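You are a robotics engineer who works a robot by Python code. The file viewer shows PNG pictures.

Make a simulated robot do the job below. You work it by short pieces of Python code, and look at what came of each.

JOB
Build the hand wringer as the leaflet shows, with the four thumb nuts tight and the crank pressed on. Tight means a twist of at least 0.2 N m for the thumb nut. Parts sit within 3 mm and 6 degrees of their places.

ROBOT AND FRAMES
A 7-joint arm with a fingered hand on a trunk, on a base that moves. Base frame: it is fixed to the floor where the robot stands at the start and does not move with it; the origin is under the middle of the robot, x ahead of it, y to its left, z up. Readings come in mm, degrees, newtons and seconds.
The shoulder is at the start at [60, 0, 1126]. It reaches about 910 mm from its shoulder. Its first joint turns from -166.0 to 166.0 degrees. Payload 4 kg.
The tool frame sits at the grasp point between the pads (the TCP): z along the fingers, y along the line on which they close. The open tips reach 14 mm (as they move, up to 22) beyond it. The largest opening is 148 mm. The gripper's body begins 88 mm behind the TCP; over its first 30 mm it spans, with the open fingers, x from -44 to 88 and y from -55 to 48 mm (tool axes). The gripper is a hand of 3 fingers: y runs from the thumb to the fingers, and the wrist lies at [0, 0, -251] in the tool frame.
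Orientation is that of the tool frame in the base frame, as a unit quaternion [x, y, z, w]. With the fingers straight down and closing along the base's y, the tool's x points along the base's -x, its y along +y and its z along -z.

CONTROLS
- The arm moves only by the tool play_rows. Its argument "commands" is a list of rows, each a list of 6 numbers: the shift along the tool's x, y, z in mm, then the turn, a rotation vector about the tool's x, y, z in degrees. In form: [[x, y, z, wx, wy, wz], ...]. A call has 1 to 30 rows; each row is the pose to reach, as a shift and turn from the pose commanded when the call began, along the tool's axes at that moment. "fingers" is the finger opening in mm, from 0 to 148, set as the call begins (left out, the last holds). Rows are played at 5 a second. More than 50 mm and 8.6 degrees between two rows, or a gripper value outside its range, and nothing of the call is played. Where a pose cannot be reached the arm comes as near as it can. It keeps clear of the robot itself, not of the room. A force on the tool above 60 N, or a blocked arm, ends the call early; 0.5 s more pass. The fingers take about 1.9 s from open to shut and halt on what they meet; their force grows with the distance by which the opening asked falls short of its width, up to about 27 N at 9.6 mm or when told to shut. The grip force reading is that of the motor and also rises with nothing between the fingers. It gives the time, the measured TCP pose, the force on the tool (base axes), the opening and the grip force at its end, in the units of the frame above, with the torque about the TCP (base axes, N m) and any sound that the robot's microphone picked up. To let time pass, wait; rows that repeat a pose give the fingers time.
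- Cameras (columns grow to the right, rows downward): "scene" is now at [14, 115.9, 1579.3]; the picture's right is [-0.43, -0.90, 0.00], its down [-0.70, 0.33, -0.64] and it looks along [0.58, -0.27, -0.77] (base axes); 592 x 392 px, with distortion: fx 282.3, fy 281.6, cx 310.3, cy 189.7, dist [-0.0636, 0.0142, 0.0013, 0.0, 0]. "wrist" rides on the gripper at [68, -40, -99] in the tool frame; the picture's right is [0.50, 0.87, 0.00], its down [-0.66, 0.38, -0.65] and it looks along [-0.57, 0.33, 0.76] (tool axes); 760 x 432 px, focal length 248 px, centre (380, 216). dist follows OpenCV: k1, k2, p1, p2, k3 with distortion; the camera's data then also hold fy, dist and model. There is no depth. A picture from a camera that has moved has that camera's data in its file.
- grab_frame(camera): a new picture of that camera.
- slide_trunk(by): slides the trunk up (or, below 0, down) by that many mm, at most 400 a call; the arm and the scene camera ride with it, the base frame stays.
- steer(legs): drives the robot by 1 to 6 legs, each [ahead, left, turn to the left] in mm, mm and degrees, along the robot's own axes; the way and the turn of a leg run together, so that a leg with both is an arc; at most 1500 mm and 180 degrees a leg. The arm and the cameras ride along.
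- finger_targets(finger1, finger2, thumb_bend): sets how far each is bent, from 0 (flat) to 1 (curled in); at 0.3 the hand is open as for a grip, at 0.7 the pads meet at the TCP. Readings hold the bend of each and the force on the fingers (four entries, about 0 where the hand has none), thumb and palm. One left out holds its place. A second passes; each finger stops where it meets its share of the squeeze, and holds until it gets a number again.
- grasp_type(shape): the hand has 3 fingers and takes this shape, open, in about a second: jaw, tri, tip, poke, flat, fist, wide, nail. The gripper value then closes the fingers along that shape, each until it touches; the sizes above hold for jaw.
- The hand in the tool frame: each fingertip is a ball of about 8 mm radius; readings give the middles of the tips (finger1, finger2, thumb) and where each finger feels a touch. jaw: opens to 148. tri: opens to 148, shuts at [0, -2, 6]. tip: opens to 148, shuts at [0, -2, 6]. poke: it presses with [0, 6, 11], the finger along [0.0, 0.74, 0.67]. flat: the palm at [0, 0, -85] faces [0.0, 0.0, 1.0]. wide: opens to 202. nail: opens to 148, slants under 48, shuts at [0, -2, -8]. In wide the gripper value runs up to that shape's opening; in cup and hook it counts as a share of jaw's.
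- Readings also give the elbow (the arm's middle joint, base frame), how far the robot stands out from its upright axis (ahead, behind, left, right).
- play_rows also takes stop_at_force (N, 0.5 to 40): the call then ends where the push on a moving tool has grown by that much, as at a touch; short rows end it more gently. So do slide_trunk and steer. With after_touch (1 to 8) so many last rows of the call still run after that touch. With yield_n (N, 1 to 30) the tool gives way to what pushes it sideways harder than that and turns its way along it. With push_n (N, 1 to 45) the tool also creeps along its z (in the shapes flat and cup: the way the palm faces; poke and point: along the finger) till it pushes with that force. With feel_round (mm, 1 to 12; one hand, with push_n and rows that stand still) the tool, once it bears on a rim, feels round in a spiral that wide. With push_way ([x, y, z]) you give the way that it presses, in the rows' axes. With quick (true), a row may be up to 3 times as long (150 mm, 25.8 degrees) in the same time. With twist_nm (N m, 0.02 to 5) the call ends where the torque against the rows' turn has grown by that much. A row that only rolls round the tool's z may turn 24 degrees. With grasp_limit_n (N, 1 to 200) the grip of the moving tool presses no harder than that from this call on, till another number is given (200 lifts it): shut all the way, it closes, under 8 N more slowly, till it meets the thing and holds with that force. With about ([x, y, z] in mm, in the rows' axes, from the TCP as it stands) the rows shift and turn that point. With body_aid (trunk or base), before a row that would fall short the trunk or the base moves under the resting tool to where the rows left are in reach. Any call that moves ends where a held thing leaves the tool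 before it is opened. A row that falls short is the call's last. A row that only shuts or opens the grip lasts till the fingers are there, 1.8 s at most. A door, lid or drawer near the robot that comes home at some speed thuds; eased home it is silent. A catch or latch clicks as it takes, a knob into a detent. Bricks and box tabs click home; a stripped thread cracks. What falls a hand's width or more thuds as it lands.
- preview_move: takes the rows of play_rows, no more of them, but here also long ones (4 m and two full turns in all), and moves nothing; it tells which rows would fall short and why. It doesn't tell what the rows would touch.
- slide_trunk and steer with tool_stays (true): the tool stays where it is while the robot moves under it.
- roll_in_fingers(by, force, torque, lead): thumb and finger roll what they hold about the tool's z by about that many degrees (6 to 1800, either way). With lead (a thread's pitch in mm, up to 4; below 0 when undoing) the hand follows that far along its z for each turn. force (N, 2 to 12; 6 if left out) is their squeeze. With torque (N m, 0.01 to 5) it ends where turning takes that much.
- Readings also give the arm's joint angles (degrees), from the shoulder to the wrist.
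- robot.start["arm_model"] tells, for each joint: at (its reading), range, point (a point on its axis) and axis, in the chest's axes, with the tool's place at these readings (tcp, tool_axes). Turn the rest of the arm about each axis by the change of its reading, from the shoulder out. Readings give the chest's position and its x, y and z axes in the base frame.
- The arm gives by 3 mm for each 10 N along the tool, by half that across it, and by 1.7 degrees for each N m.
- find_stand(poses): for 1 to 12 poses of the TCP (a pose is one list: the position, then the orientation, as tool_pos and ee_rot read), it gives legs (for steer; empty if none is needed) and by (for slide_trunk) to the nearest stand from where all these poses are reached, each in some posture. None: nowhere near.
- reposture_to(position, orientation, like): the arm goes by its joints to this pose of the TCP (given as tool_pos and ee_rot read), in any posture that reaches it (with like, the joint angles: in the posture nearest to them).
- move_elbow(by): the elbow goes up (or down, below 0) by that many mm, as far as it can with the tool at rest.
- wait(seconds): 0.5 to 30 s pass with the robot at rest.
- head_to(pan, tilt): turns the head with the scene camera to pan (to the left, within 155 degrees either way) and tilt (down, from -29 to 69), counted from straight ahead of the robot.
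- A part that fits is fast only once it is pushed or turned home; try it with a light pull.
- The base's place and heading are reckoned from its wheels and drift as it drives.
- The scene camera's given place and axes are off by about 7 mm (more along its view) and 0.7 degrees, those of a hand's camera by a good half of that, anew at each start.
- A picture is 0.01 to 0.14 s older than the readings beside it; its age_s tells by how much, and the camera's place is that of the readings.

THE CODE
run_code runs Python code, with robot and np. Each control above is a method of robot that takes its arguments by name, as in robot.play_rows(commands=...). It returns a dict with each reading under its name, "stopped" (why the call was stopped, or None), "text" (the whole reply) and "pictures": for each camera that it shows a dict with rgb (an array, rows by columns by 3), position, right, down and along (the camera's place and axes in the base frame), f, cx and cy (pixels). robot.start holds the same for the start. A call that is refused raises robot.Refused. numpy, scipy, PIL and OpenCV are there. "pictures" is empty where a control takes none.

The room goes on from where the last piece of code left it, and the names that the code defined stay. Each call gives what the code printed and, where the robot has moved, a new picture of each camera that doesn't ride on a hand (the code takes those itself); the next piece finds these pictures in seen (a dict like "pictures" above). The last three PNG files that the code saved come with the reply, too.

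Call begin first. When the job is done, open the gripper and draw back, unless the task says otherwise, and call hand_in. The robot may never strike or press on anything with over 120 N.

Request:
begin()

```text
The code runs in /workdir/runs/start0.
clock: 0.0
tool_pos: [244.5, -232.3, 1212.5]
ee_rot: [0.0, 1.0, 0.0, 0.001]
contact_force: [-0.2, -1.0, 0.5]
wrist_torque: [0.0, 0.01, 0.0]
grip_width: 147.9
grasp_force: 0.1
shape: jaw
bend: [0.3, 0.3, 0.3]
finger forces: [0.1, 0.0, 0.0, 0.0, 0.0, 0.0]
fingertips: [[71.0, 41.5, 6.0], [-71.6, 40.9, 6.1], [-0.1, -82.0, 6.7]]
joint angles: [-14.4, -20.2, -49.6, 107.2, -15.3, 86.4, -122.4]
elbow: [-23.4, -52.0, 1451.6]
trunk travel left (down, up): [-561.0, 29.0]
robot x, y, heading: [-1.8, -0.6, 0.1]
stands out: [328.0, 285.0, 308.0, 323.0]
chest position: [-0.8, -0.6, 1125.6]
chest axes: [[1.0, 0.0, 0.0], [0.0, 1.0, 0.0], [0.0, 0.0, 1.0]]
head pan, tilt: [-25.3, 50.3]
at 0 s; pictures: scene
```

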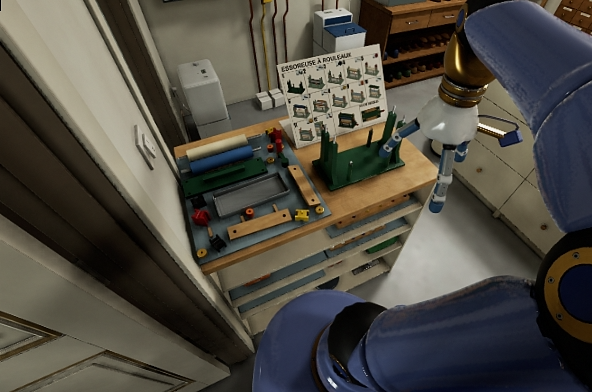

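```python
import numpy as np, cv2
from PIL import Image
for k,v in robot.start.items():
    if k=='pictures':
        for c,p in v.items():
            print(c,{kk:(vv if kk!='rgb' else vv.shape) for kk,vv in p.items()})
    else: print(k,v)
r=robot.grab_frame(camera='wrist')
print(r['text'])
print({kk:(vv if kk!='rgb' else vv.shape) for kk,vv in r['pictures']['wrist'].items()})
Image.fromarray(r['pictures']['wrist']['rgb']).resize((1520,864),Image.LANCZOS).save('w.png')
im=robot.start['pictures']['scene']['rgb']
Image.fromarray(im[30:290,160:460]).resize((1500,1300),Image.LANCZOS).save('s.png')
```

```text
stopped None
text clock: 0.0
tool_pos: [244.5, -232.3, 1212.5]
ee_rot: [0.0, 1.0, 0.0, 0.001]
contact_force: [-0.2, -1.0, 0.5]
wrist_torque: [0.0, 0.01, 0.0]
grip_width: 147.9
grasp_force: 0.1
shape: jaw
bend: [0.3, 0.3, 0.3]
finger forces: [0.1, 0.0, 0.0, 0.0, 0.0, 0.0]
fingertips: [[71.0, 41.5, 6.0], [-71.6, 40.9, 6.1], [-0.1, -82.0, 6.7]]
joint angles: [-14.4, -20.2, -49.6, 107.2, -15.3, 86.4, -122.4]
elbow: [-23.4, -52.0, 1451.6]
trunk travel left (down, up): [-561.0, 29.0]
robot x, y, heading: [-1.8, -0.6, 0.1]
stands out: [328.0, 285.0, 308.0, 323.0]
chest position: [-0.8, -0.6, 1125.6]
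chest axes: [[1.0, 0.0, 0.0], [0.0, 1.0, 0.0], [0.0, 0.0, 1.0]]
head pan, tilt: [-25.3, 50.3]
clock 0.0
tool_pos [244.5, -232.3, 1212.5]
ee_rot [0.0, 1.0, 0.0, 0.001]
contact_force [-0.2, -1.0, 0.5]
wrist_torque [0.0, 0.01, 0.0]
grip_width 147.9
grasp_force 0.1
shape jaw
bend [0.3, 0.3, 0.3]
finger forces [0.1, 0.0, 0.0, 0.0, 0.0, 0.0]
fingertips [[71.0, 41.5, 6.0], [-71.6, 40.9, 6.1], [-0.1, -82.0, 6.7]]
joint angles [-14.4, -20.2, -49.6, 107.2, -15.3, 86.4, -122.4]
elbow [-23.4, -52.0, 1451.6]
trunk travel left (down, up) [-561.0, 29.0]
robot x, y, heading [-1.8, -0.6, 0.1]
stands out [328.0, 285.0, 308.0, 323.0]
chest position [-0.8, -0.6, 1125.6]
chest axes [[1.0, 0.0, 0.0], [0.0, 1.0, 0.0], [0.0, 0.0, 1.0]]
head pan, tilt [-25.3, 50.3]
scene {'position': array([  14. ,  115.9, 1579.3]), 'right': array([-0.4273, -0.9041,  0.    ]), 'down': array([-0.6956,  0.3288, -0.6388]), 'along': array([ 0.5775, -0.273 , -0.7694]), 'f': 282.3, 'cx': 310.3, 'cy': 189.7, 'fy': 281.6, 'dist': array([-0.0636,  0.0142,  0.0013,  0.    ,  0.    ]), 'model': 'radial', 'age_s': 0.053, 'rgb': (392, 592, 3)}
wrist {'position': array([ 176.1, -273.4, 1312.8]), 'right': array([-5.019e-01,  8.649e-01, -5.000e-04]), 'down': array([0.6547, 0.3803, 0.6533]), 'along': array([ 0.5653,  0.3276, -0.7571]), 'f': 247.9, 'cx': 380.0, 'cy': 216.0, 'age_s': 0.049, 'rgb': (432, 760, 3)}
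arm_model {'at': [-14.4, -20.23, -49.56, 107.19, -15.29, 86.39, -122.36], 'range': [[-164.0, 164.0], [-84.0, 118.0], [-147.0, 147.0], [2.0, 147.0], [-164.0, 164.0], [-115.0, 115.0], [-172.0, 172.0]], 'point': [[60.0, 0.0, -161.7], [60.0, 0.0, 0.2], [26.2, -8.7, 94.9], [-24.3, -50.4, 324.2], [59.7, -115.0, 352.8], [245.1, -232.5, 339.0], [245.1, -232.5, 269.0]], 'axis': [[0.0, 0.0, -1.0], [-0.2487, 0.9686, 0.0], [-0.3349, -0.086, 0.9383], [0.5304, 0.8058, 0.2632], [0.843, -0.5343, -0.0631], [0.5353, 0.8446, 0.0001], [-0.0001, 0.0002, -1.0]], 'slides': [False, False, False, False, False, False, False], 'tcp': [245.0, -232.4, 88.3], 'tool_axes': [[-1.0, 0.0001, 0.0001], [0.0001, 1.0, 0.0002], [-0.0001, 0.0002, -1.0]]}
taken
{'position': array([ 176.1, -273.4, 1312.8]), 'right': array([-5.019e-01,  8.649e-01, -5.000e-04]), 'down': array([0.6547, 0.3803, 0.6533]), 'along': array([ 0.5653,  0.3276, -0.7571]), 'f': 247.9, 'cx': 380.0, 'cy': 216.0, 'age_s': 0.049, 'rgb': (432, 760, 3)}
at 0 s; pictures: w.png, s.png
```

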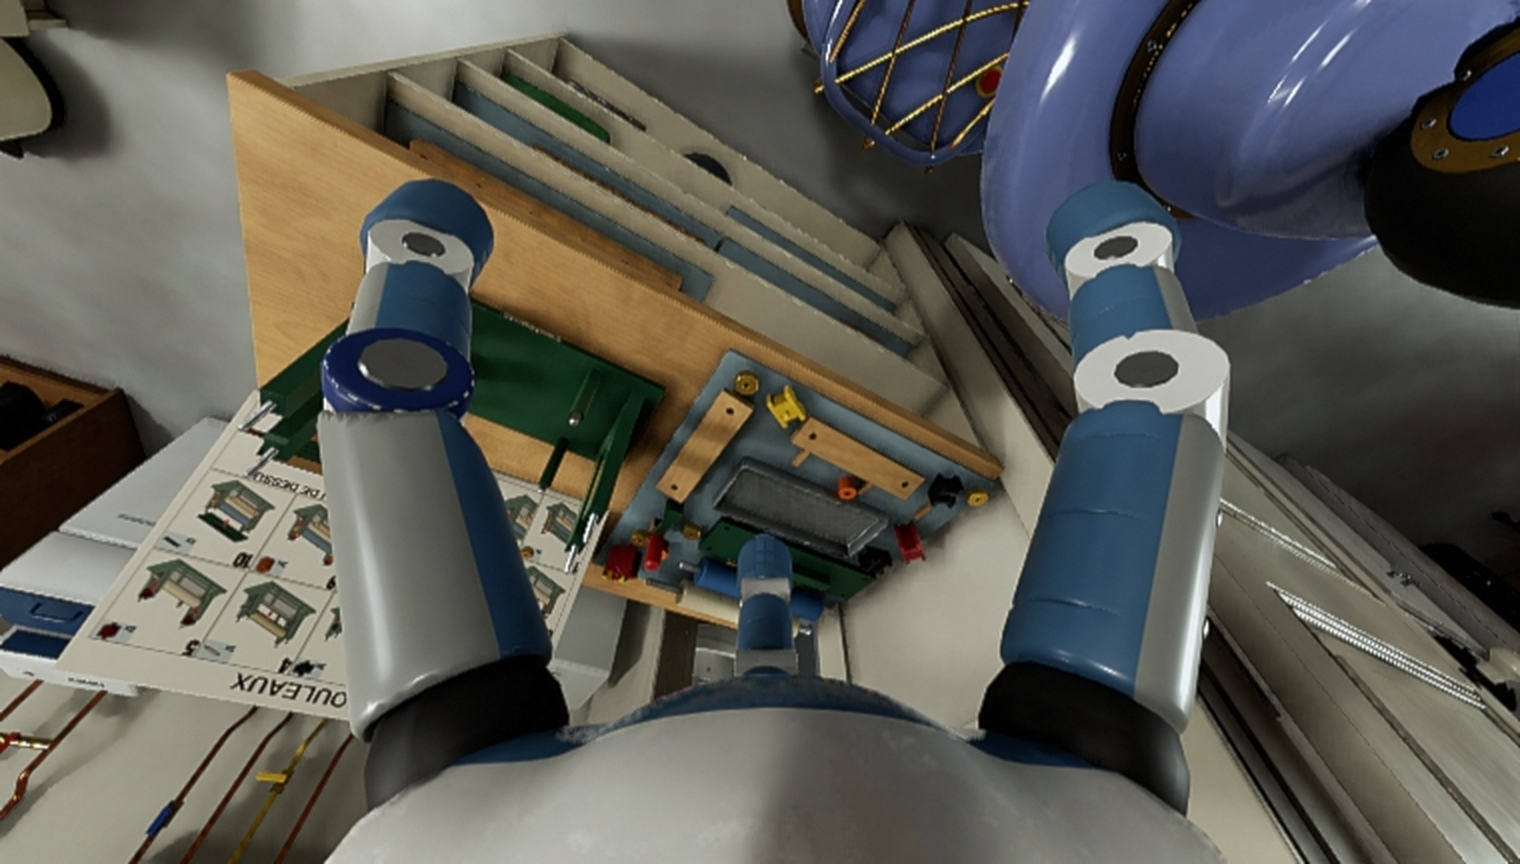

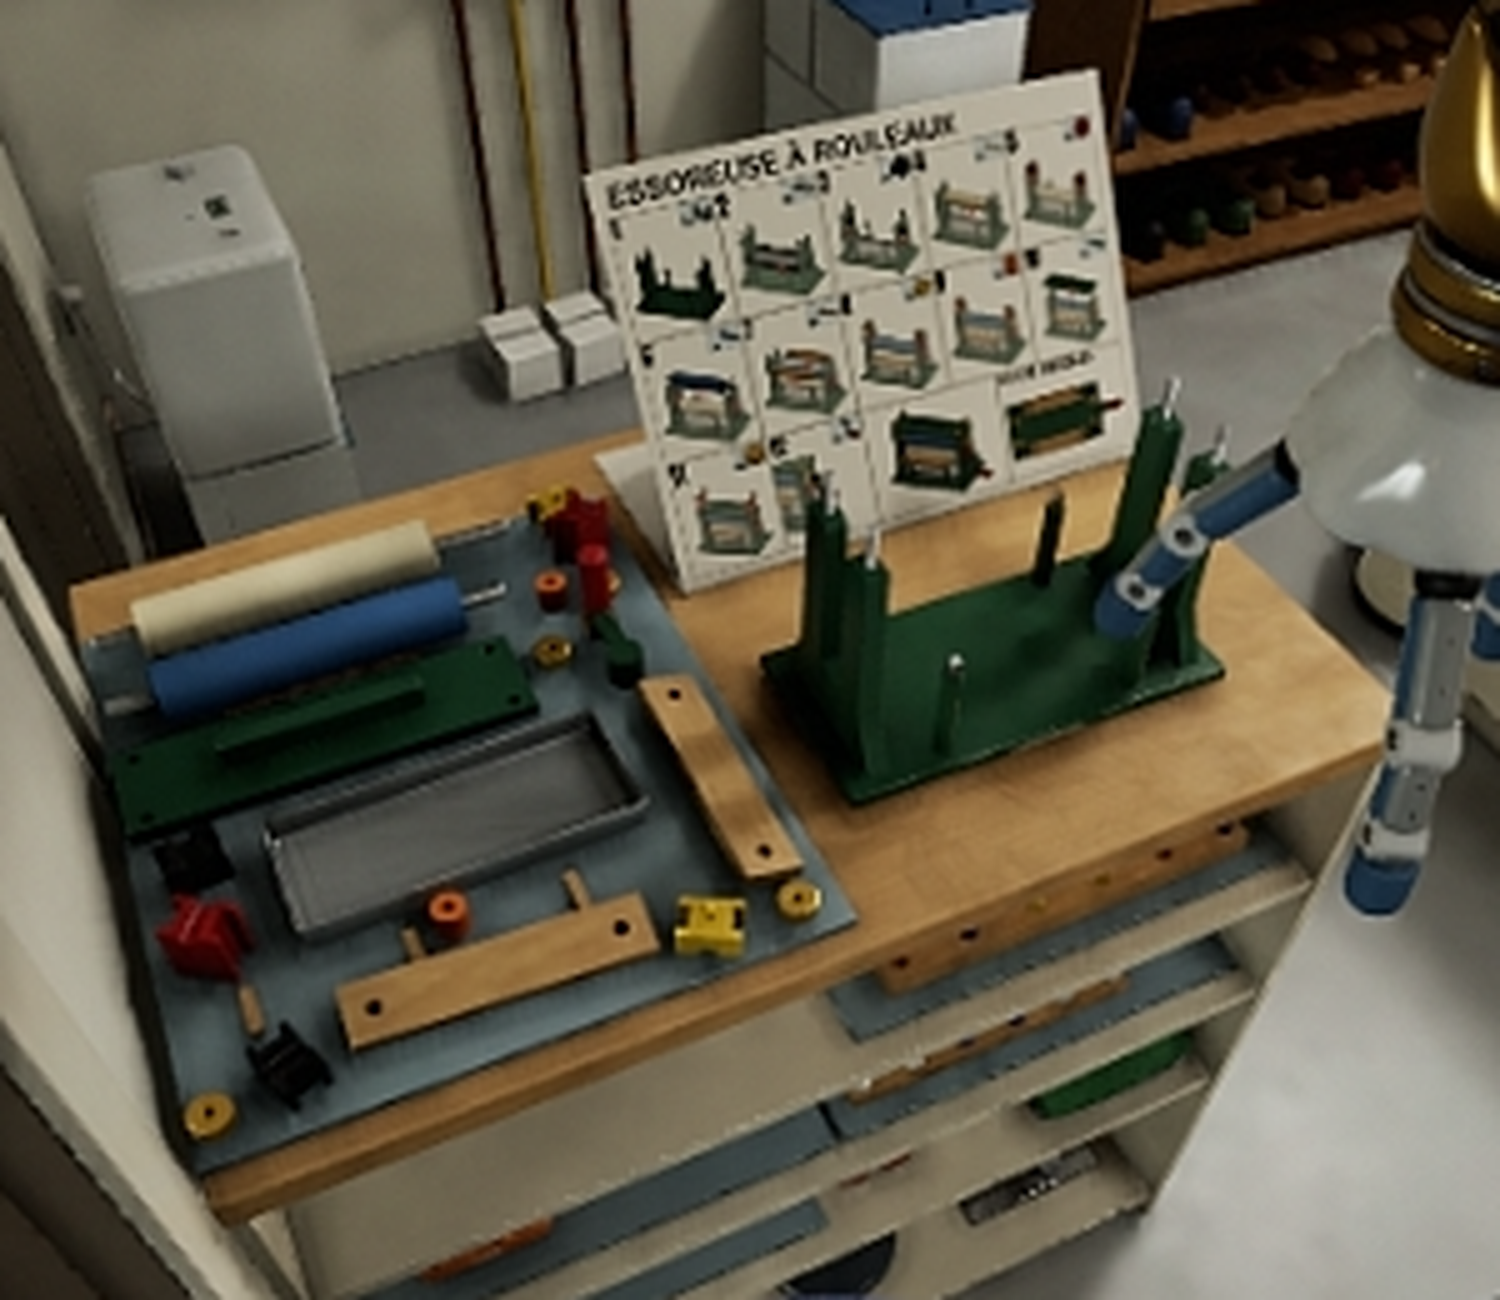

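```python
lib = r'''
import numpy as np, cv2, pickle
from PIL import Image, ImageDraw
from scipy.spatial.transform import Rotation as Rot, Slerp
np.set_printoptions(precision=1, suppress=True, linewidth=150)
def A(*x): return np.array(x,float)
def camR(p): return np.array([p['right'],p['down'],p['along']],float).T
def camK(p): return np.array([[p['f'],0,p['cx']],[0,p.get('fy',p['f']),p['cy']],[0,0,1.]])
def ray(p,uv):
    d=p.get('dist',None)
    if d is None: n=np.array([(uv[0]-p['cx'])/p['f'],(uv[1]-p['cy'])/p.get('fy',p['f'])])
    else: n=cv2.undistortPoints(np.array([[uv]],float),camK(p),np.array(d,float))[0,0]
    v=camR(p)@np.array([n[0],n[1],1.]); return np.array(p['position'],float), v/np.linalg.norm(v)
def onz(p,uv,z):
    o,v=ray(p,uv); return o+v*(z-o[2])/v[2]
def proj(p,P):
    P=np.atleast_2d(np.array(P,float)); Q=(P-np.array(p['position']))@camR(p)
    d=p.get('dist',None)
    if d is None: uv=np.c_[p['f']*Q[:,0]/Q[:,2]+p['cx'],p.get('fy',p['f'])*Q[:,1]/Q[:,2]+p['cy']]
    else: uv=cv2.projectPoints(Q,np.zeros(3),np.zeros(3),camK(p),np.array(d,float))[0][:,0]
    return uv if len(uv)>1 else uv[0]
def tri(obs):
    M=np.zeros((3,3));b=np.zeros(3);L=[]
    for p,uv in obs:
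        o,v=ray(p,uv);N=np.eye(3)-np.outer(v,v);M+=N;b+=N@o;L.append((o,N))
    X=np.linalg.solve(M,b)
    return X,np.array([np.linalg.norm(N@(X-o)) for o,N in L])
'''
open('lib1.py','w').write(lib); exec(lib)
s0=robot.start['pictures']['scene']; w0=r['pictures']['wrist']
def S(u,v): return (160+u/5-.4,30+v/5-.4)
def W(u,v): return (u/2-.25,v/2-.25)
for n,a,b in [('mat near right',S(857,920),W(725,350)),('nut',S(797,898),W(746,382)),('table nl',S(215,1205),W(1003,468)),('table nr',S(1420,720),W(229,73)),('nut2',S(210,1112),W(978,497)),('stud',S(872,530),W(592,515))]:
    print(n,tri([(s0,a),(w0,b)]))
```

```text
mat near right (array([ 447.4, -162.8,  841.2]), array([2.7, 2.7]))
nut (array([ 462.8, -128.3,  862.3]), array([5.1, 5.1]))
table nl (array([426.8, 248.7, 838.8]), array([5.4, 5.4]))
table nr (array([ 414.3, -596.7,  858.9]), array([5.7, 5.7]))
nut2 (array([469.7, 235.3, 863.5]), array([5.1, 5.1]))
stud (array([ 578.2, -231. , 1021.2]), array([13.7, 13.7]))
at 0 s; pictures: none, as the robot has not moved
```

```python
lib2 = r'''
ST={}
def upd(r):
    if 'tool_pos' in r:
        ST['p']=np.array(r['tool_pos'],float); ST['R']=Rot.from_quat(r['ee_rot']).as_matrix(); ST['r']=r
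    return r
def brief(r,pre=''):
    R=Rot.from_quat(r['ee_rot']).as_matrix()
    yaw=np.degrees(np.arctan2(-R[0,1],R[1,1]))
    print(pre,'p',np.array(r['tool_pos']),'yaw %.1f'%yaw,'z',np.round(R[:,2],3).tolist(),'F',np.array(r['contact_force']),'T',r['wrist_torque'],'w',r['grip_width'],'gf',r['grasp_force'],'stop',r['stopped'])
    extra=[l for l in r['text'].split('\n') if l.split(':')[0] not in ('clock','tool_pos','ee_rot','contact_force','wrist_torque','grip_width','grasp_force','shape','bend','finger forces','fingertips','joint angles','elbow','trunk travel left (down, up)','robot x, y, heading','stands out','chest position','chest axes','head pan, tilt')]
    if extra: print('    ',' | '.join(extra))
def Rz(d): return Rot.from_euler('z',d,degrees=True).as_matrix()
def Rx(d): return Rot.from_euler('x',d,degrees=True).as_matrix()
def Ry(d): return Rot.from_euler('y',d,degrees=True).as_matrix()
R0=np.diag([-1.,1,-1])
def down(yaw): return Rz(yaw)@R0
def rel(p,R,p0=None,R0_=None):
    p0=ST['p'] if p0 is None else p0; R0_=ST['R'] if R0_ is None else R0_
    return list(map(float,np.r_[R0_.T@(np.array(p,float)-p0),Rot.from_matrix(R0_.T@R).as_rotvec(degrees=True)]))
def path(p,R,step=30,astep=7,p0=None,Rs=None):
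    p0=ST['p'] if p0 is None else p0; Rs=ST['R'] if Rs is None else Rs
    p=np.array(p,float)
    rv=Rot.from_matrix(Rs.T@R).as_rotvec(degrees=True)
    n=int(max(1,np.ceil(np.linalg.norm(p-p0)/step),np.ceil(np.linalg.norm(rv)/astep)))
    return [(p0+(p-p0)*k/n, Rs@Rot.from_rotvec(rv*k/n,degrees=True).as_matrix()) for k in range(1,n+1)]
def move(p=None,R=None,step=30,astep=7,v=True,**kw):
    p=ST['p'].copy() if p is None else np.array(p,float); R=ST['R'].copy() if R is None else R
    P=path(p,R,step,astep)
    while P:
        ch,P=P[:30],P[30:]
        r=upd(robot.play_rows(commands=[rel(a,b) for a,b in ch],**kw))
        if r['stopped']: break
    if v: brief(r)
    return r
def prev(p,R,step=40,astep=8):
    P=path(p,R,step,astep)
    if len(P)>30: P=[P[int(i)] for i in np.linspace(0,len(P)-1,30)]
    r=robot.preview_move(commands=[rel(a,b) for a,b in P]); return r['text']
PICS={}
def snap(name=None,cam='wrist'):
    r=robot.grab_frame(camera=cam); p=r['pictures'][cam]
    p=dict(p); p['tp']=ST['p'].copy(); p['tR']=ST['R'].copy(); p['tips']=np.array(ST['r']['fingertips'])
    if name: 
        PICS[name]=p; pickle.dump(p,open('pic_%s.pkl'%name,'wb'))
    return p
def show(p,fn='w.png',box=None,s=2,rot=False,gamma=1.0,pts=None,grid=0,lines=None):
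    im=p['rgb'] if isinstance(p,dict) else p
    H,Wd=im.shape[:2]
    if box is None: box=(0,0,Wd,H)
    x0,y0,x1,y1=[int(round(b)) for b in box]
    I=Image.fromarray(im).crop((x0,y0,x1,y1)).resize((int((x1-x0)*s),int((y1-y0)*s)),Image.BICUBIC)
    if gamma!=1: I=Image.fromarray((255*(np.array(I)/255.)**gamma).astype(np.uint8))
    D=ImageDraw.Draw(I)
    f=lambda u,v:((u-x0+.5)*s,(v-y0+.5)*s)
    if grid:
        for u in range((x0//grid+1)*grid,x1,grid): a=f(u,0)[0]; D.line([(a,0),(a,8)],fill=(255,255,0)); D.text((a+2,8),str(u),fill=(255,255,0))
        for v in range((y0//grid+1)*grid,y1,grid): a=f(0,v)[1]; D.line([(0,a),(8,a)],fill=(255,255,0)); D.text((10,a-5),str(v),fill=(255,255,0))
    if pts is not None:
        for q in np.atleast_2d(pts):
            a,b=f(*q); D.line([(a-5,b),(a+5,b)],fill=(255,0,255)); D.line([(a,b-5),(a,b+5)],fill=(255,0,255))
    if lines is not None:
        for L in lines: D.line([f(*q) for q in L],fill=(255,0,255))
    if rot: I=I.rotate(180)
    if fn: I.save(fn)
    return I
'''
open('lib2.py','w').write(lib2); exec(lib2)
upd(robot.start)
Rt=ST['R']; CP=Rt.T@(w0['position']-ST['p']); CR=Rt.T@camR(w0)
print(CP, np.round(CR,4).tolist())
def tool_for_cam(cpos,along,up):
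    a=np.array(along,float);a/=np.linalg.norm(a); d=-np.array(up,float); d-=a*(a@d); d/=np.linalg.norm(d); rr=np.cross(d,a)
    Rc=np.c_[rr,d,a]; R=Rc@CR.T; return np.array(cpos,float)-R@CP,R
# leaflet corners from scene
for n,uv in [('bl',S(685,592)),('br',S(1140,460))]: print(n,onz(s0,uv,855))
for n,uv in [('far left table',S(72,588)),('mat fr',S(590,500)),('base nl',S(855,800)),('base nr',S(1222,668)),('base fl',S(762,660))]: print(n,onz(s0,uv,855))
print(tri([(s0,S(1095,70)),(w0,W(55,672))]))
p,R=tool_for_cam([450,-380,1250],[1,0,-0.7],[0,0,-1]); print(p,R); print(prev(p,R))
```

```text
[  68.2  -41.1 -100.4] [[0.5019, -0.656, -0.5638], [0.8649, 0.3803, 0.3276], [-0.0005, -0.652, 0.7582]]
bl [ 767.2 -182.4  855. ]
br [ 757.1 -596.3  855. ]
far left table [978.9 245.6 855. ]
mat fr [ 903.1 -157.   855. ]
base nl [ 529.1 -202.5  855. ]
base nr [ 525.7 -504.1  855. ]
base fl [ 675.5 -203.6  855. ]
(array([ 934.9, -617.2, 1105.6]), array([2.9, 2.9]))
[ 552.  -378.7 1172.4] [[-0.8  0.5  0.2]
 [ 0.5  0.9 -0. ]
 [-0.2  0.1 -1. ]]
every row is in reach
fingertips at the last pose, as now bent (base frame): [[514.0, -308.0, 1158.0], [633.0, -379.0, 1188.0], [514.0, -450.0, 1157.0]]
at 0 s; pictures: scene
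```

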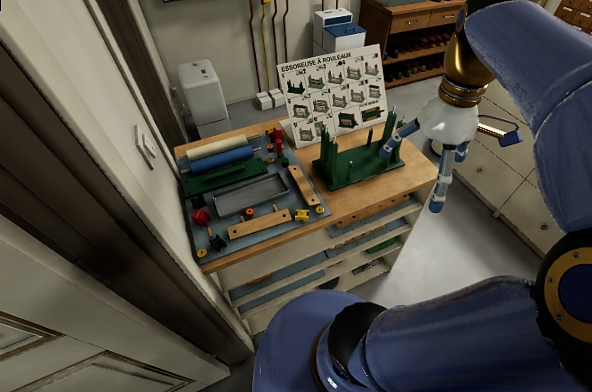

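```python
p,R=tool_for_cam([560,-390,1230],[1,0,-0.8],[0,0,-1]); print(p); print(prev(p,R))
move(p,R)
q=snap('l0'); show(q,rot=True)
```

```text
[ 656.8 -388.7 1146. ]
would fall short: row 10, 11, 12 (row 10: the arm is stretched; short by 10.0 mm and 1.0 degrees; no clear posture reaches the last pose from here; it does with the base 200.0 mm ahead and 0.0 to the left; it does with the tool turned by [-15.0, -26.0, -3.0] degrees about the base axes; with body_aid the robot looks for a place from which the rows are in reach)
fingertips at the last pose, as now bent (base frame): [[618.0, -318.0, 1133.0], [739.0, -389.0, 1156.0], [618.0, -460.0, 1133.0]]
 p [ 578.4 -359.6 1158.9] yaw -24.1 z [0.148, 0.003, -0.989] F [-0.4 -0.1  0.5] T [0.04, -0.01, 0.01] w 147.9 gf 0.1 stop None
     out of reach, approached as far as the arm can: row 13 (row 13: the arm is stretched; short by 26.0 mm and 2.0 degrees) | joints allow a turn about the tool's z of: [280.0, -70.0]
at 3 s; pictures: scene, w.png
```

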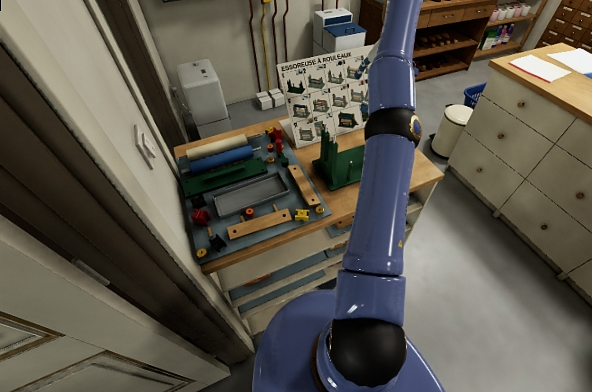

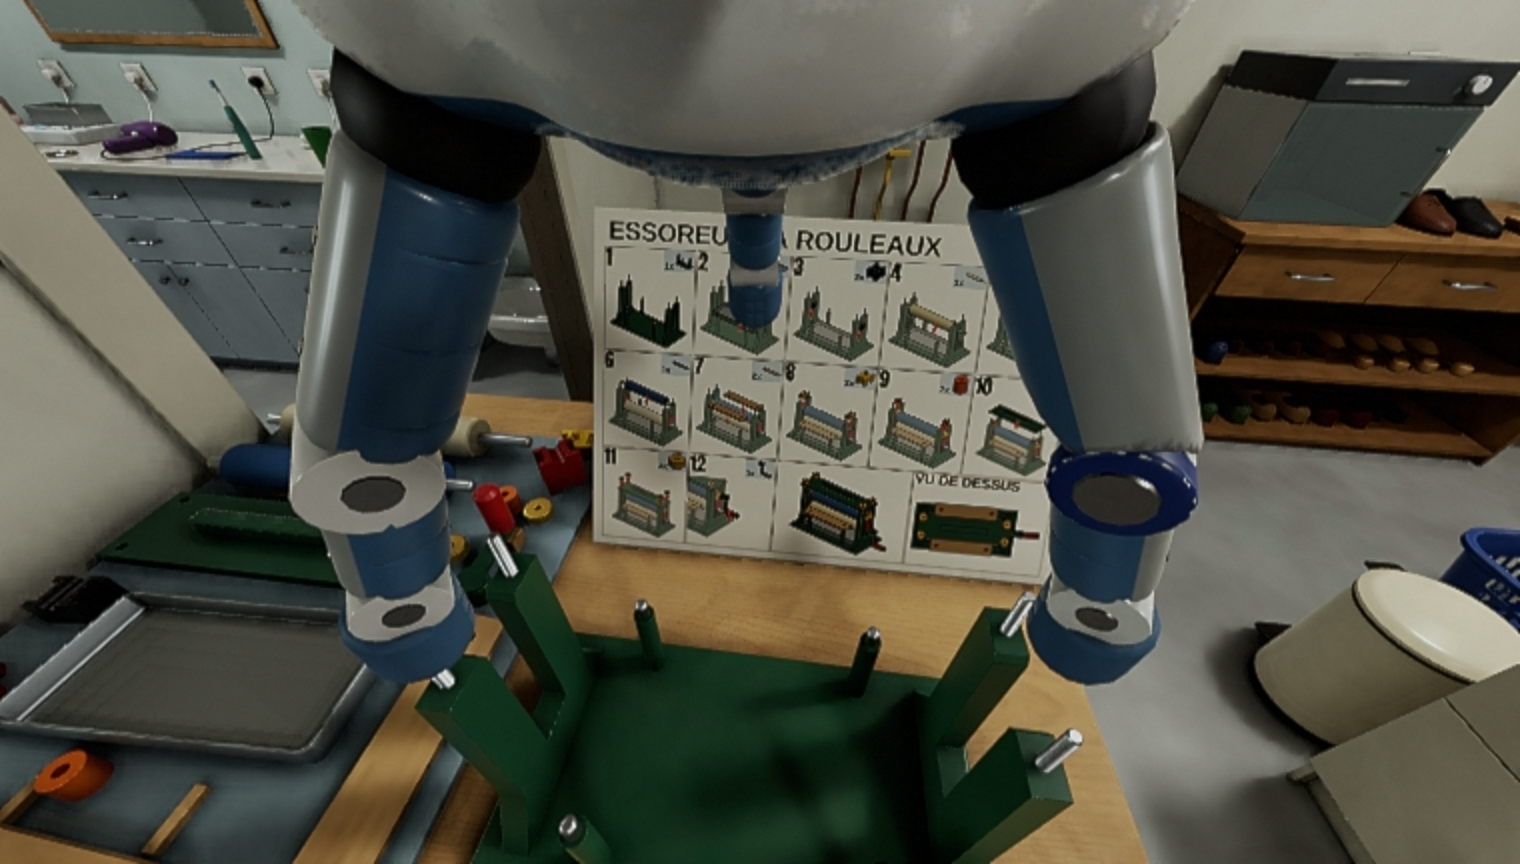

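```python
move([350,-250,1200],down(0))
ims=[]
for nm,(pa,ti) in dict(a=(0,69),b=(-70,65),c=(70,65),d=(-150,60)).items():
    upd(robot.head_to(pan=pa,tilt=ti)); q=snap('h'+nm,'scene'); ims.append(q['rgb'])
M=np.vstack([np.hstack(ims[:2]),np.hstack(ims[2:])]); show(M,'m.png',s=1.5)
upd(robot.head_to(pan=-20,tilt=50))
```

```text
p [ 349.7 -248.6 1199.6] yaw -0.2 z [0.006, 0.002, -1.0] F [-0.4 -0.4  0. ] T [-0.04, 0.01, -0.02] w 147.9 gf 0.0 stop None
     joints allow a turn about the tool's z of: [350.0, -30.0]
at 17 s; pictures: scene, m.png
```

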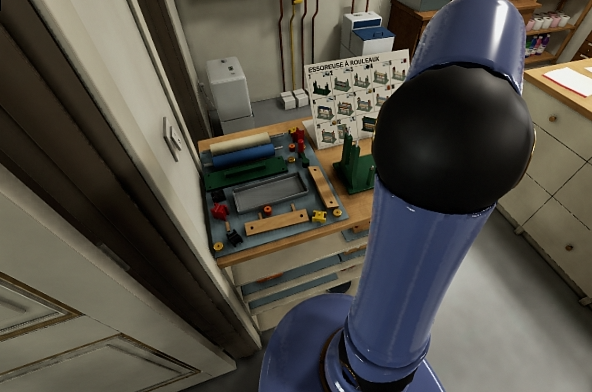

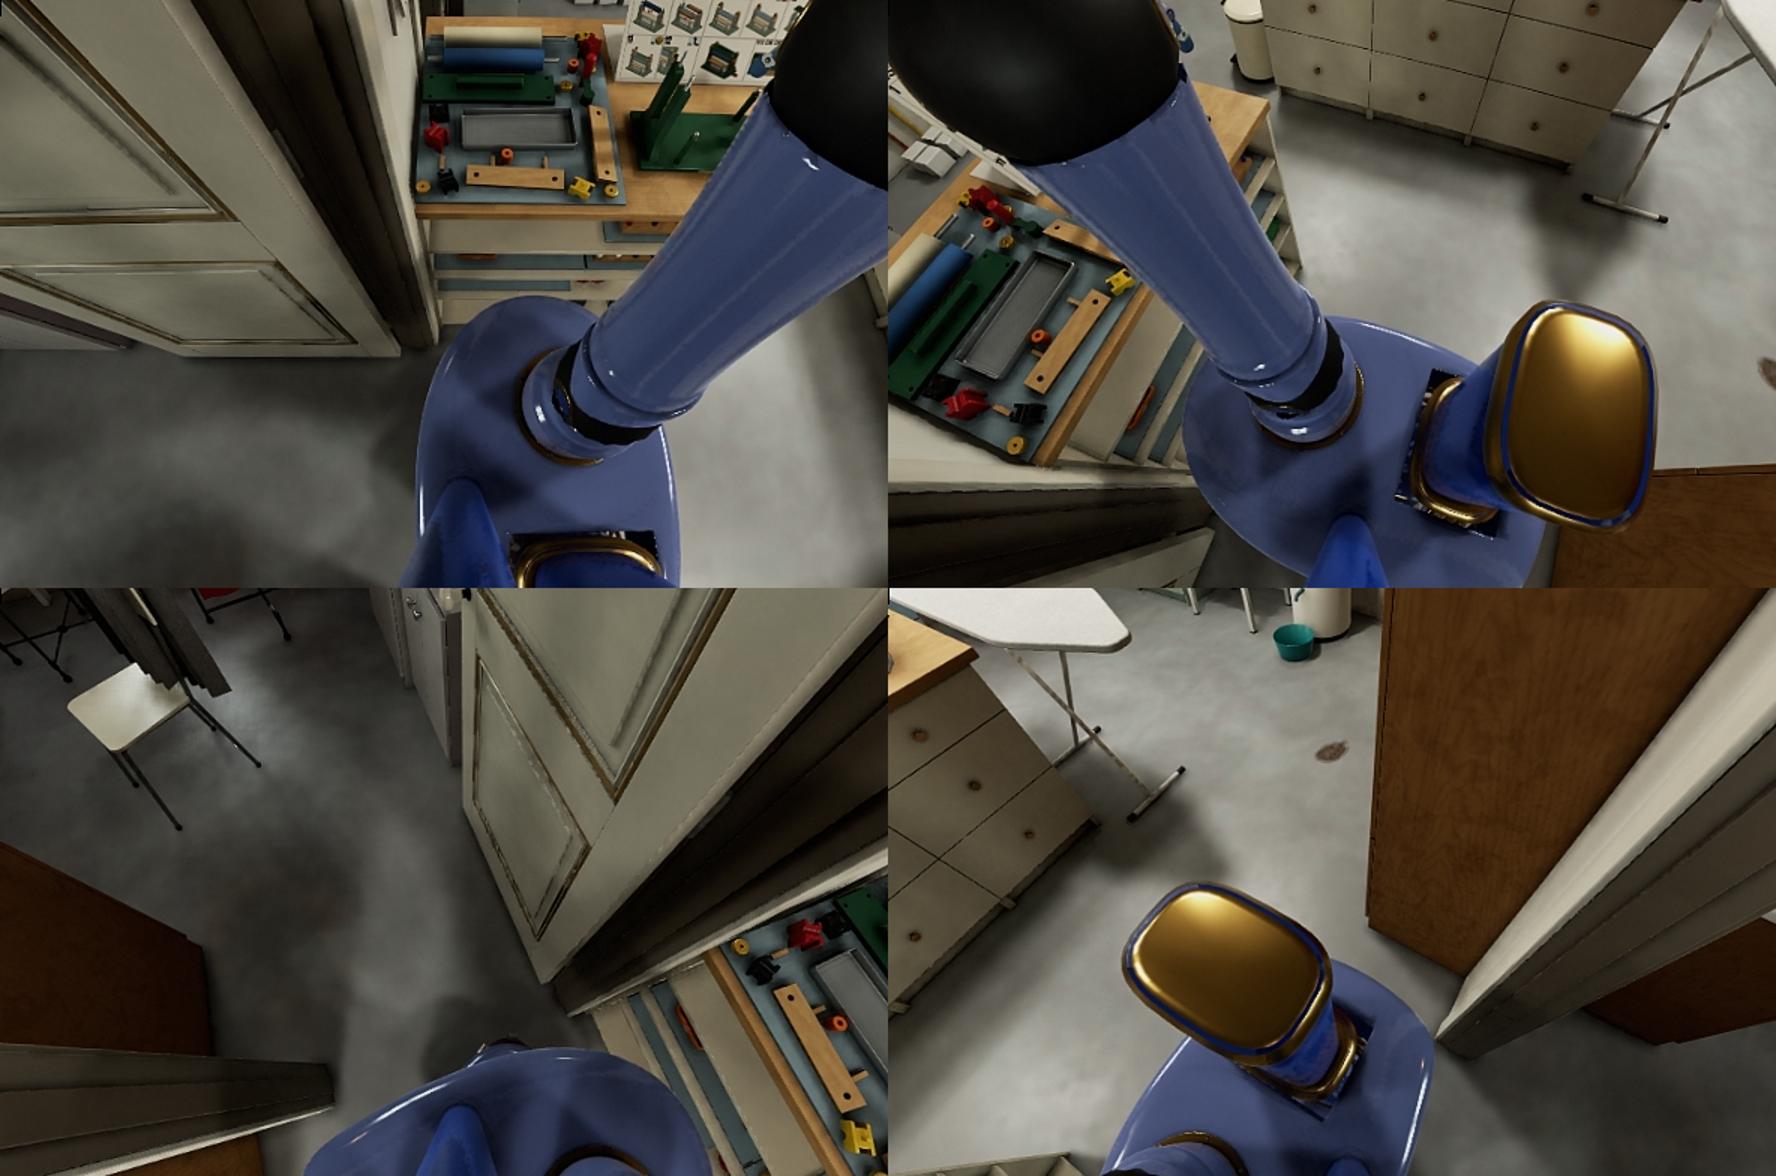

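```python
ha,hb,hc,hd=[PICS['h'+k] for k in 'abcd']
print('foot l',onz(ha,(438/1.5,335/1.5),0),onz(ha,(470/1.5,322/1.5),0))
print('foot r',onz(hb,((1300-888)/1.5,272/1.5),0))
print('dresser',onz(hb,((1280-888)/1.5,95/1.5),0),onz(hb,((1565-888)/1.5,170/1.5),0))
print('wardrobe',onz(hd,((1368-888)/1.5,(925-588)/1.5),0),onz(hd,((1465-888)/1.5,(975-588)/1.5),0))
print('chest front',onz(ha,(530/1.5,296/1.5),960))
print('table edge',onz(ha,(420/1.5,214/1.5),850),onz(ha,(680/1.5,214/1.5),850))
show(hb,'m.png',s=2.5,gamma=.7); show(w0,'w.png',box=(200,0,600,200),s=4,gamma=.7)
```

```text
foot l [399.  254.3   0. ] [450.  133.5   0. ]
foot r [ 436.  -570.6    0. ]
dresser [  945.6 -1493.8     0. ] [ -531.9 -1503.4     0. ]
wardrobe [-726. -167.   -0.] [-729.9  249.6    0. ]
chest front [212.   54.4 960. ]
table edge [418.7 238.1 850. ] [ 421.3 -267.3  850. ]
at 17 s; pictures: m.png, w.png
```

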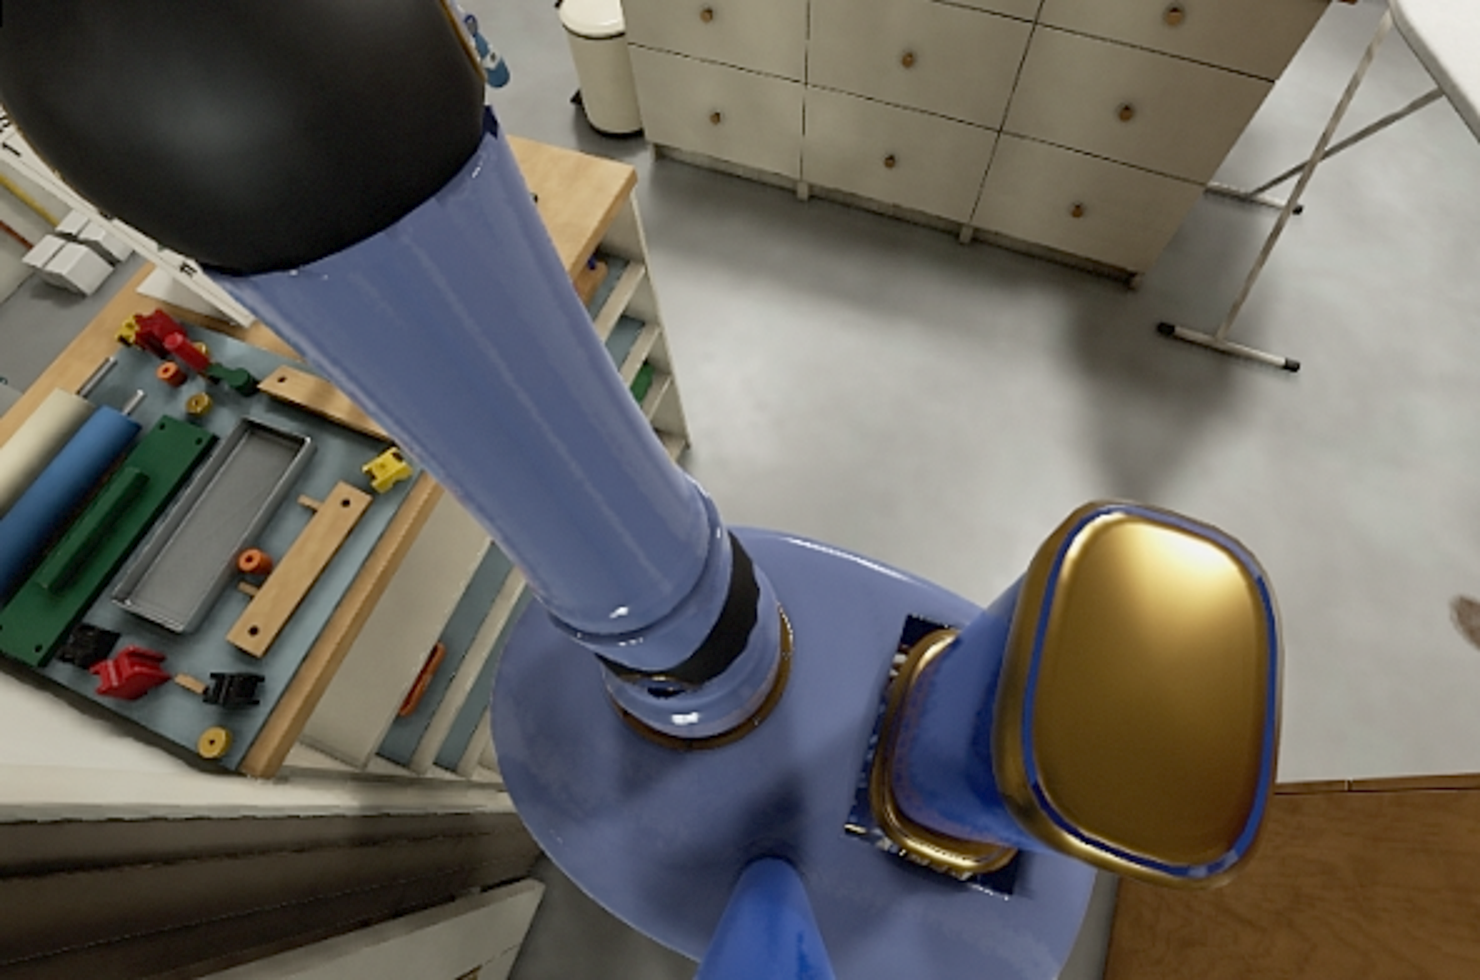

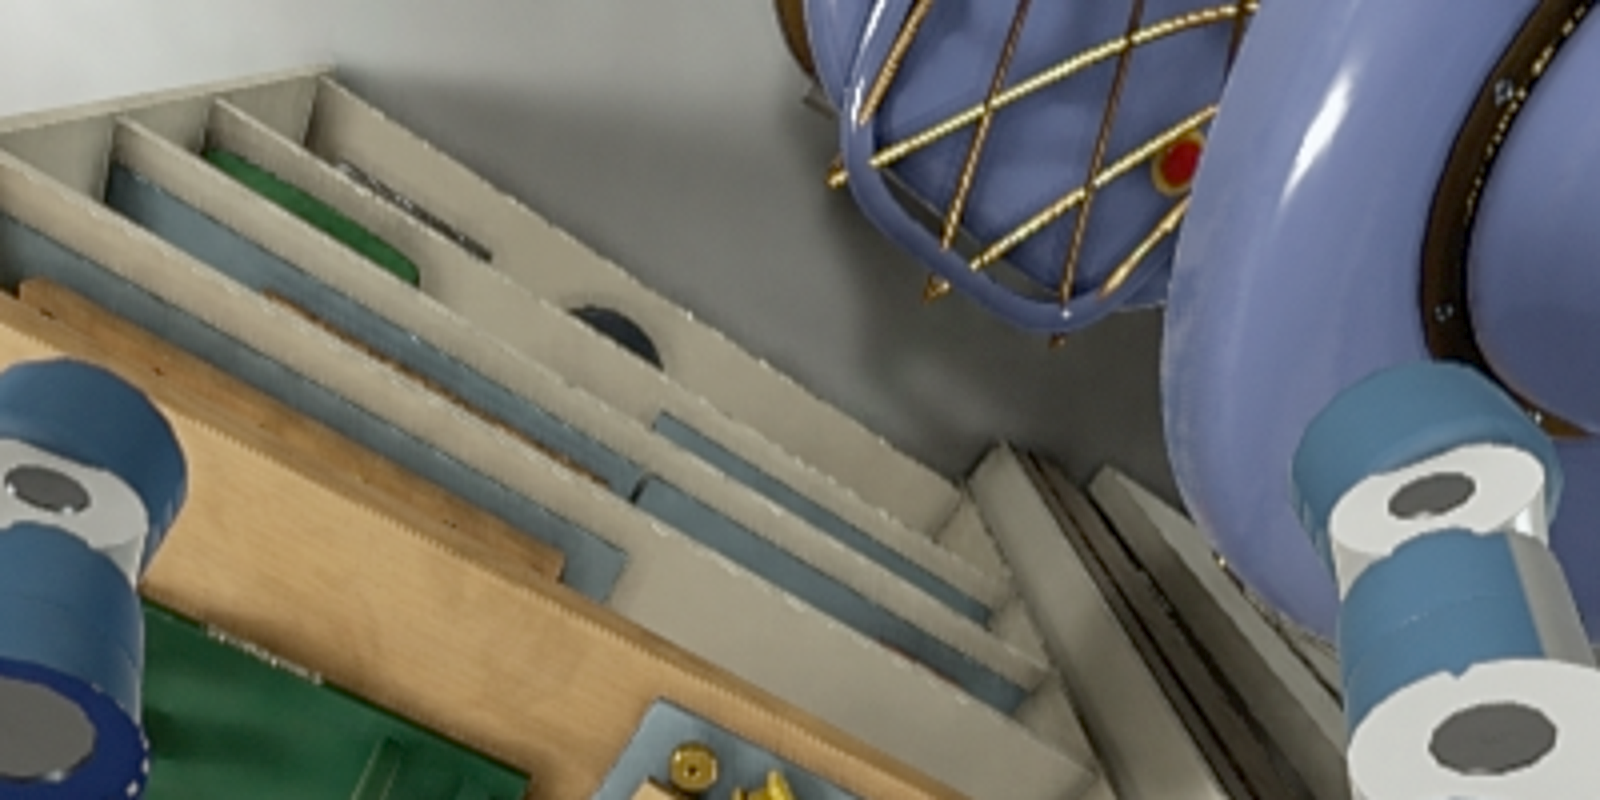

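```python
print(ST['r']['stands out'])
move([100,-400,1200],down(0))
print(ST['r']['stands out'], ST['r']['elbow'])
print(robot.find_stand(poses=[[780,-390,1050,0,1,0,0]])['text'])
print(robot.find_stand(poses=[[880,-100,870,0,1,0,0]])['text'])
for z in (0,100,200,300): print(z,onz(w0,(200+930/4,297/4),z),onz(w0,(200+830/4,178/4),z),onz(w0,(200+1060/4,340/4),z))
q=snap(); show(q)
```

```text
[433.0, 285.0, 315.0, 340.0]
 p [  99.9 -401.7 1201. ] yaw 0.1 z [-0.0, 0.006, -1.0] F [-0.1 -0.1 -0.7] T [0.02, -0.01, 0.04] w 147.9 gf 0.1 stop None
     joints allow a turn about the tool's z of: [350.0, 0.0]
[261.0, 285.0, 315.0, 493.0] [57.5, -81.7, 1456.0]
legs: [[225.0, -300.0, 0.0]]
by: 0.0
legs: [[225.0, -75.0, 0.0]]
by: 0.0
0 [274.4  67.1   0. ] [237.7 -99.2   0. ] [232.4 230.5   0. ]
100 [266.9  41.2 100. ] [ 233.  -112.5  100. ] [228.1 192.1 100. ]
200 [259.4  15.3 200. ] [ 228.3 -125.7  200. ] [223.8 153.7 200. ]
300 [251.9 -10.7 300. ] [ 223.6 -139.   300. ] [219.5 115.4 300. ]
at 20 s; pictures: scene, w.png
```

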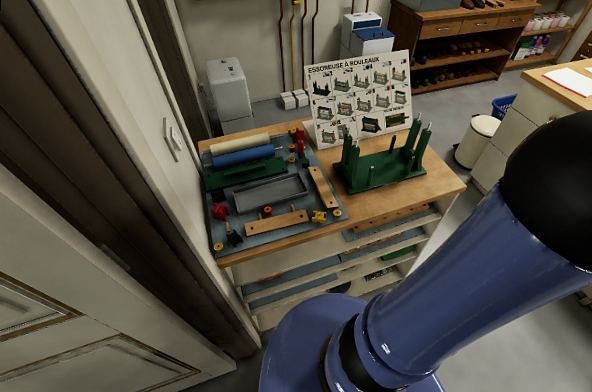

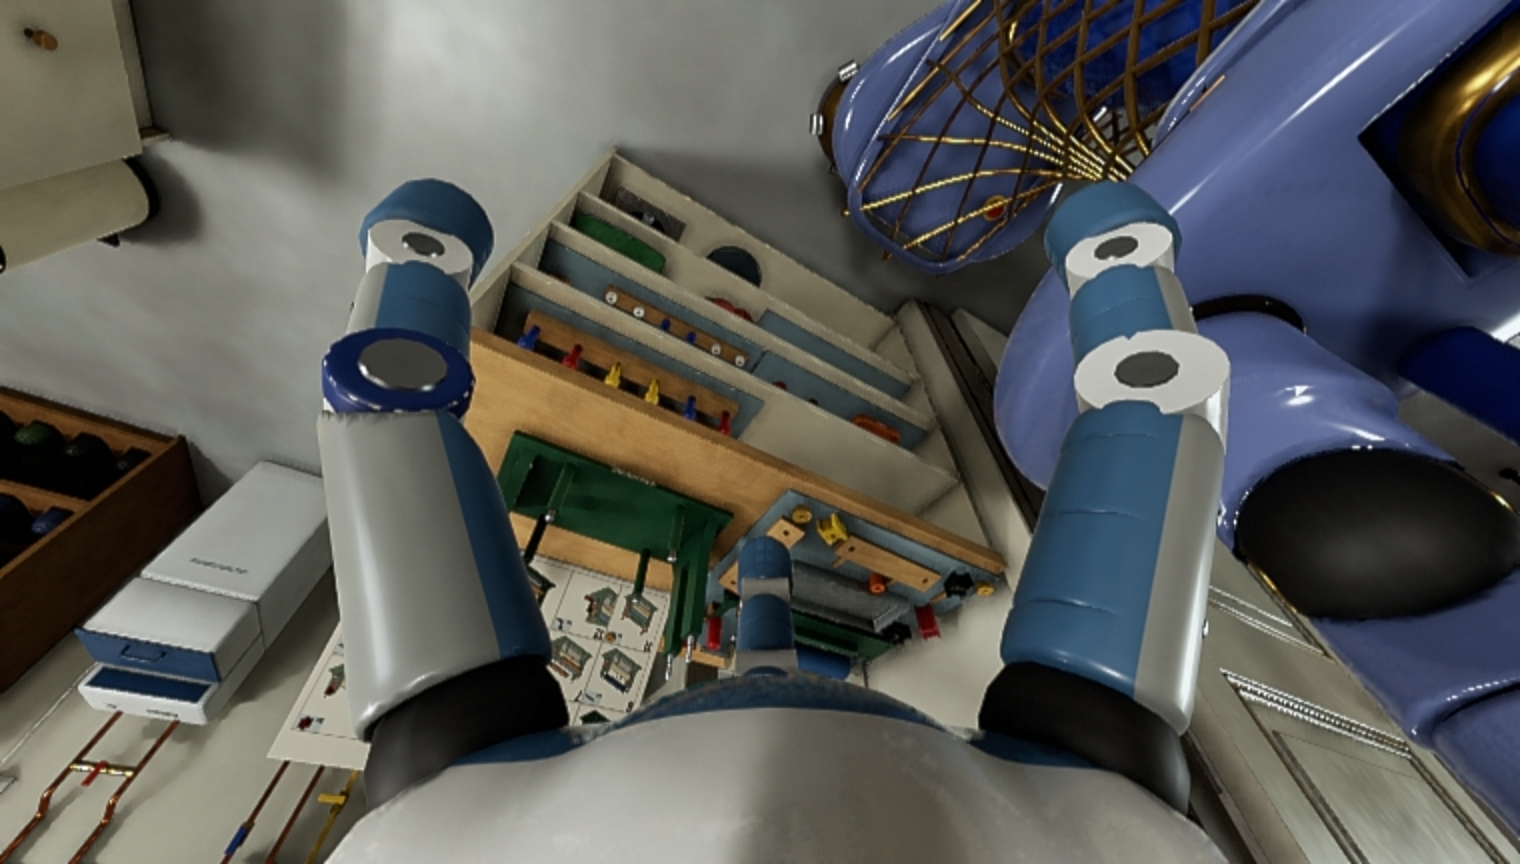

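```python
r=upd(robot.steer(legs=[[0,-200,0],[135,0,0]])); print(r['text'])
```

```text
clock: 23.2
tool_pos: [235.8, -595.8, 1201.4]
ee_rot: [-0.001, 1.0, 0.002, 0.0]
contact_force: [-0.1, -0.3, 0.1]
wrist_torque: [-0.01, -0.01, -0.03]
grip_width: 147.9
grasp_force: 0.1
shape: jaw
bend: [0.3, 0.3, 0.3]
finger forces: [0.0, 0.1, 0.0, 0.0, 0.1, 0.0]
fingertips: [[71.0, 41.5, 6.0], [-71.6, 40.9, 6.1], [-0.1, -82.0, 6.7]]
joint angles: [98.2, 7.5, 15.3, 89.7, -1.9, 83.2, -172.9]
elbow: [197.8, -273.0, 1460.3]
trunk travel left (down, up): [-561.0, 29.0]
robot x, y, heading: [135.0, -196.4, -0.2]
stands out: [261.0, 327.0, 315.0, 493.0]
chest position: [137.6, -194.8, 1127.0]
chest axes: [[1.0, 0.0005, 0.0005], [-0.0005, 1.0, 0.0002], [-0.0005, -0.0002, 1.0]]
head pan, tilt: [-20.1, 50.0]
at 23 s; pictures: scene
```

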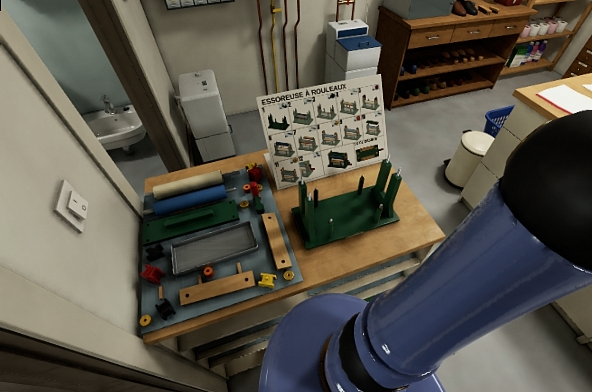

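```python
upd(robot.head_to(pan=-10,tilt=48)); s1=snap('s1','scene')
p,R=tool_for_cam([560,-390,1230],[1,0,-0.8],[0,0,-1])
move([420,-480,1200],down(-20)); move(p,R)
q=snap('l1'); show(q,rot=False,grid=20)
show(s1,'s.png',box=(140,50,460,340),s=5,grid=10)
```

```text
p [ 420.  -478.1 1199.3] yaw -20.0 z [0.0, 0.002, -1.0] F [ 0.2 -0.4  0.4] T [0.0, 0.01, 0.01] w 147.9 gf 0.0 stop None
     joints allow a turn about the tool's z of: [290.0, -50.0]
 p [ 659.2 -391.1 1149.4] yaw -29.7 z [0.185, -0.004, -0.983] F [ 0.2 -0.5  0.4] T [0.0, 0.0, 0.0] w 147.9 gf 0.1 stop None
     joints allow a turn about the tool's z of: [260.0, -130.0]
at 28 s; pictures: scene, w.png, s.png
```

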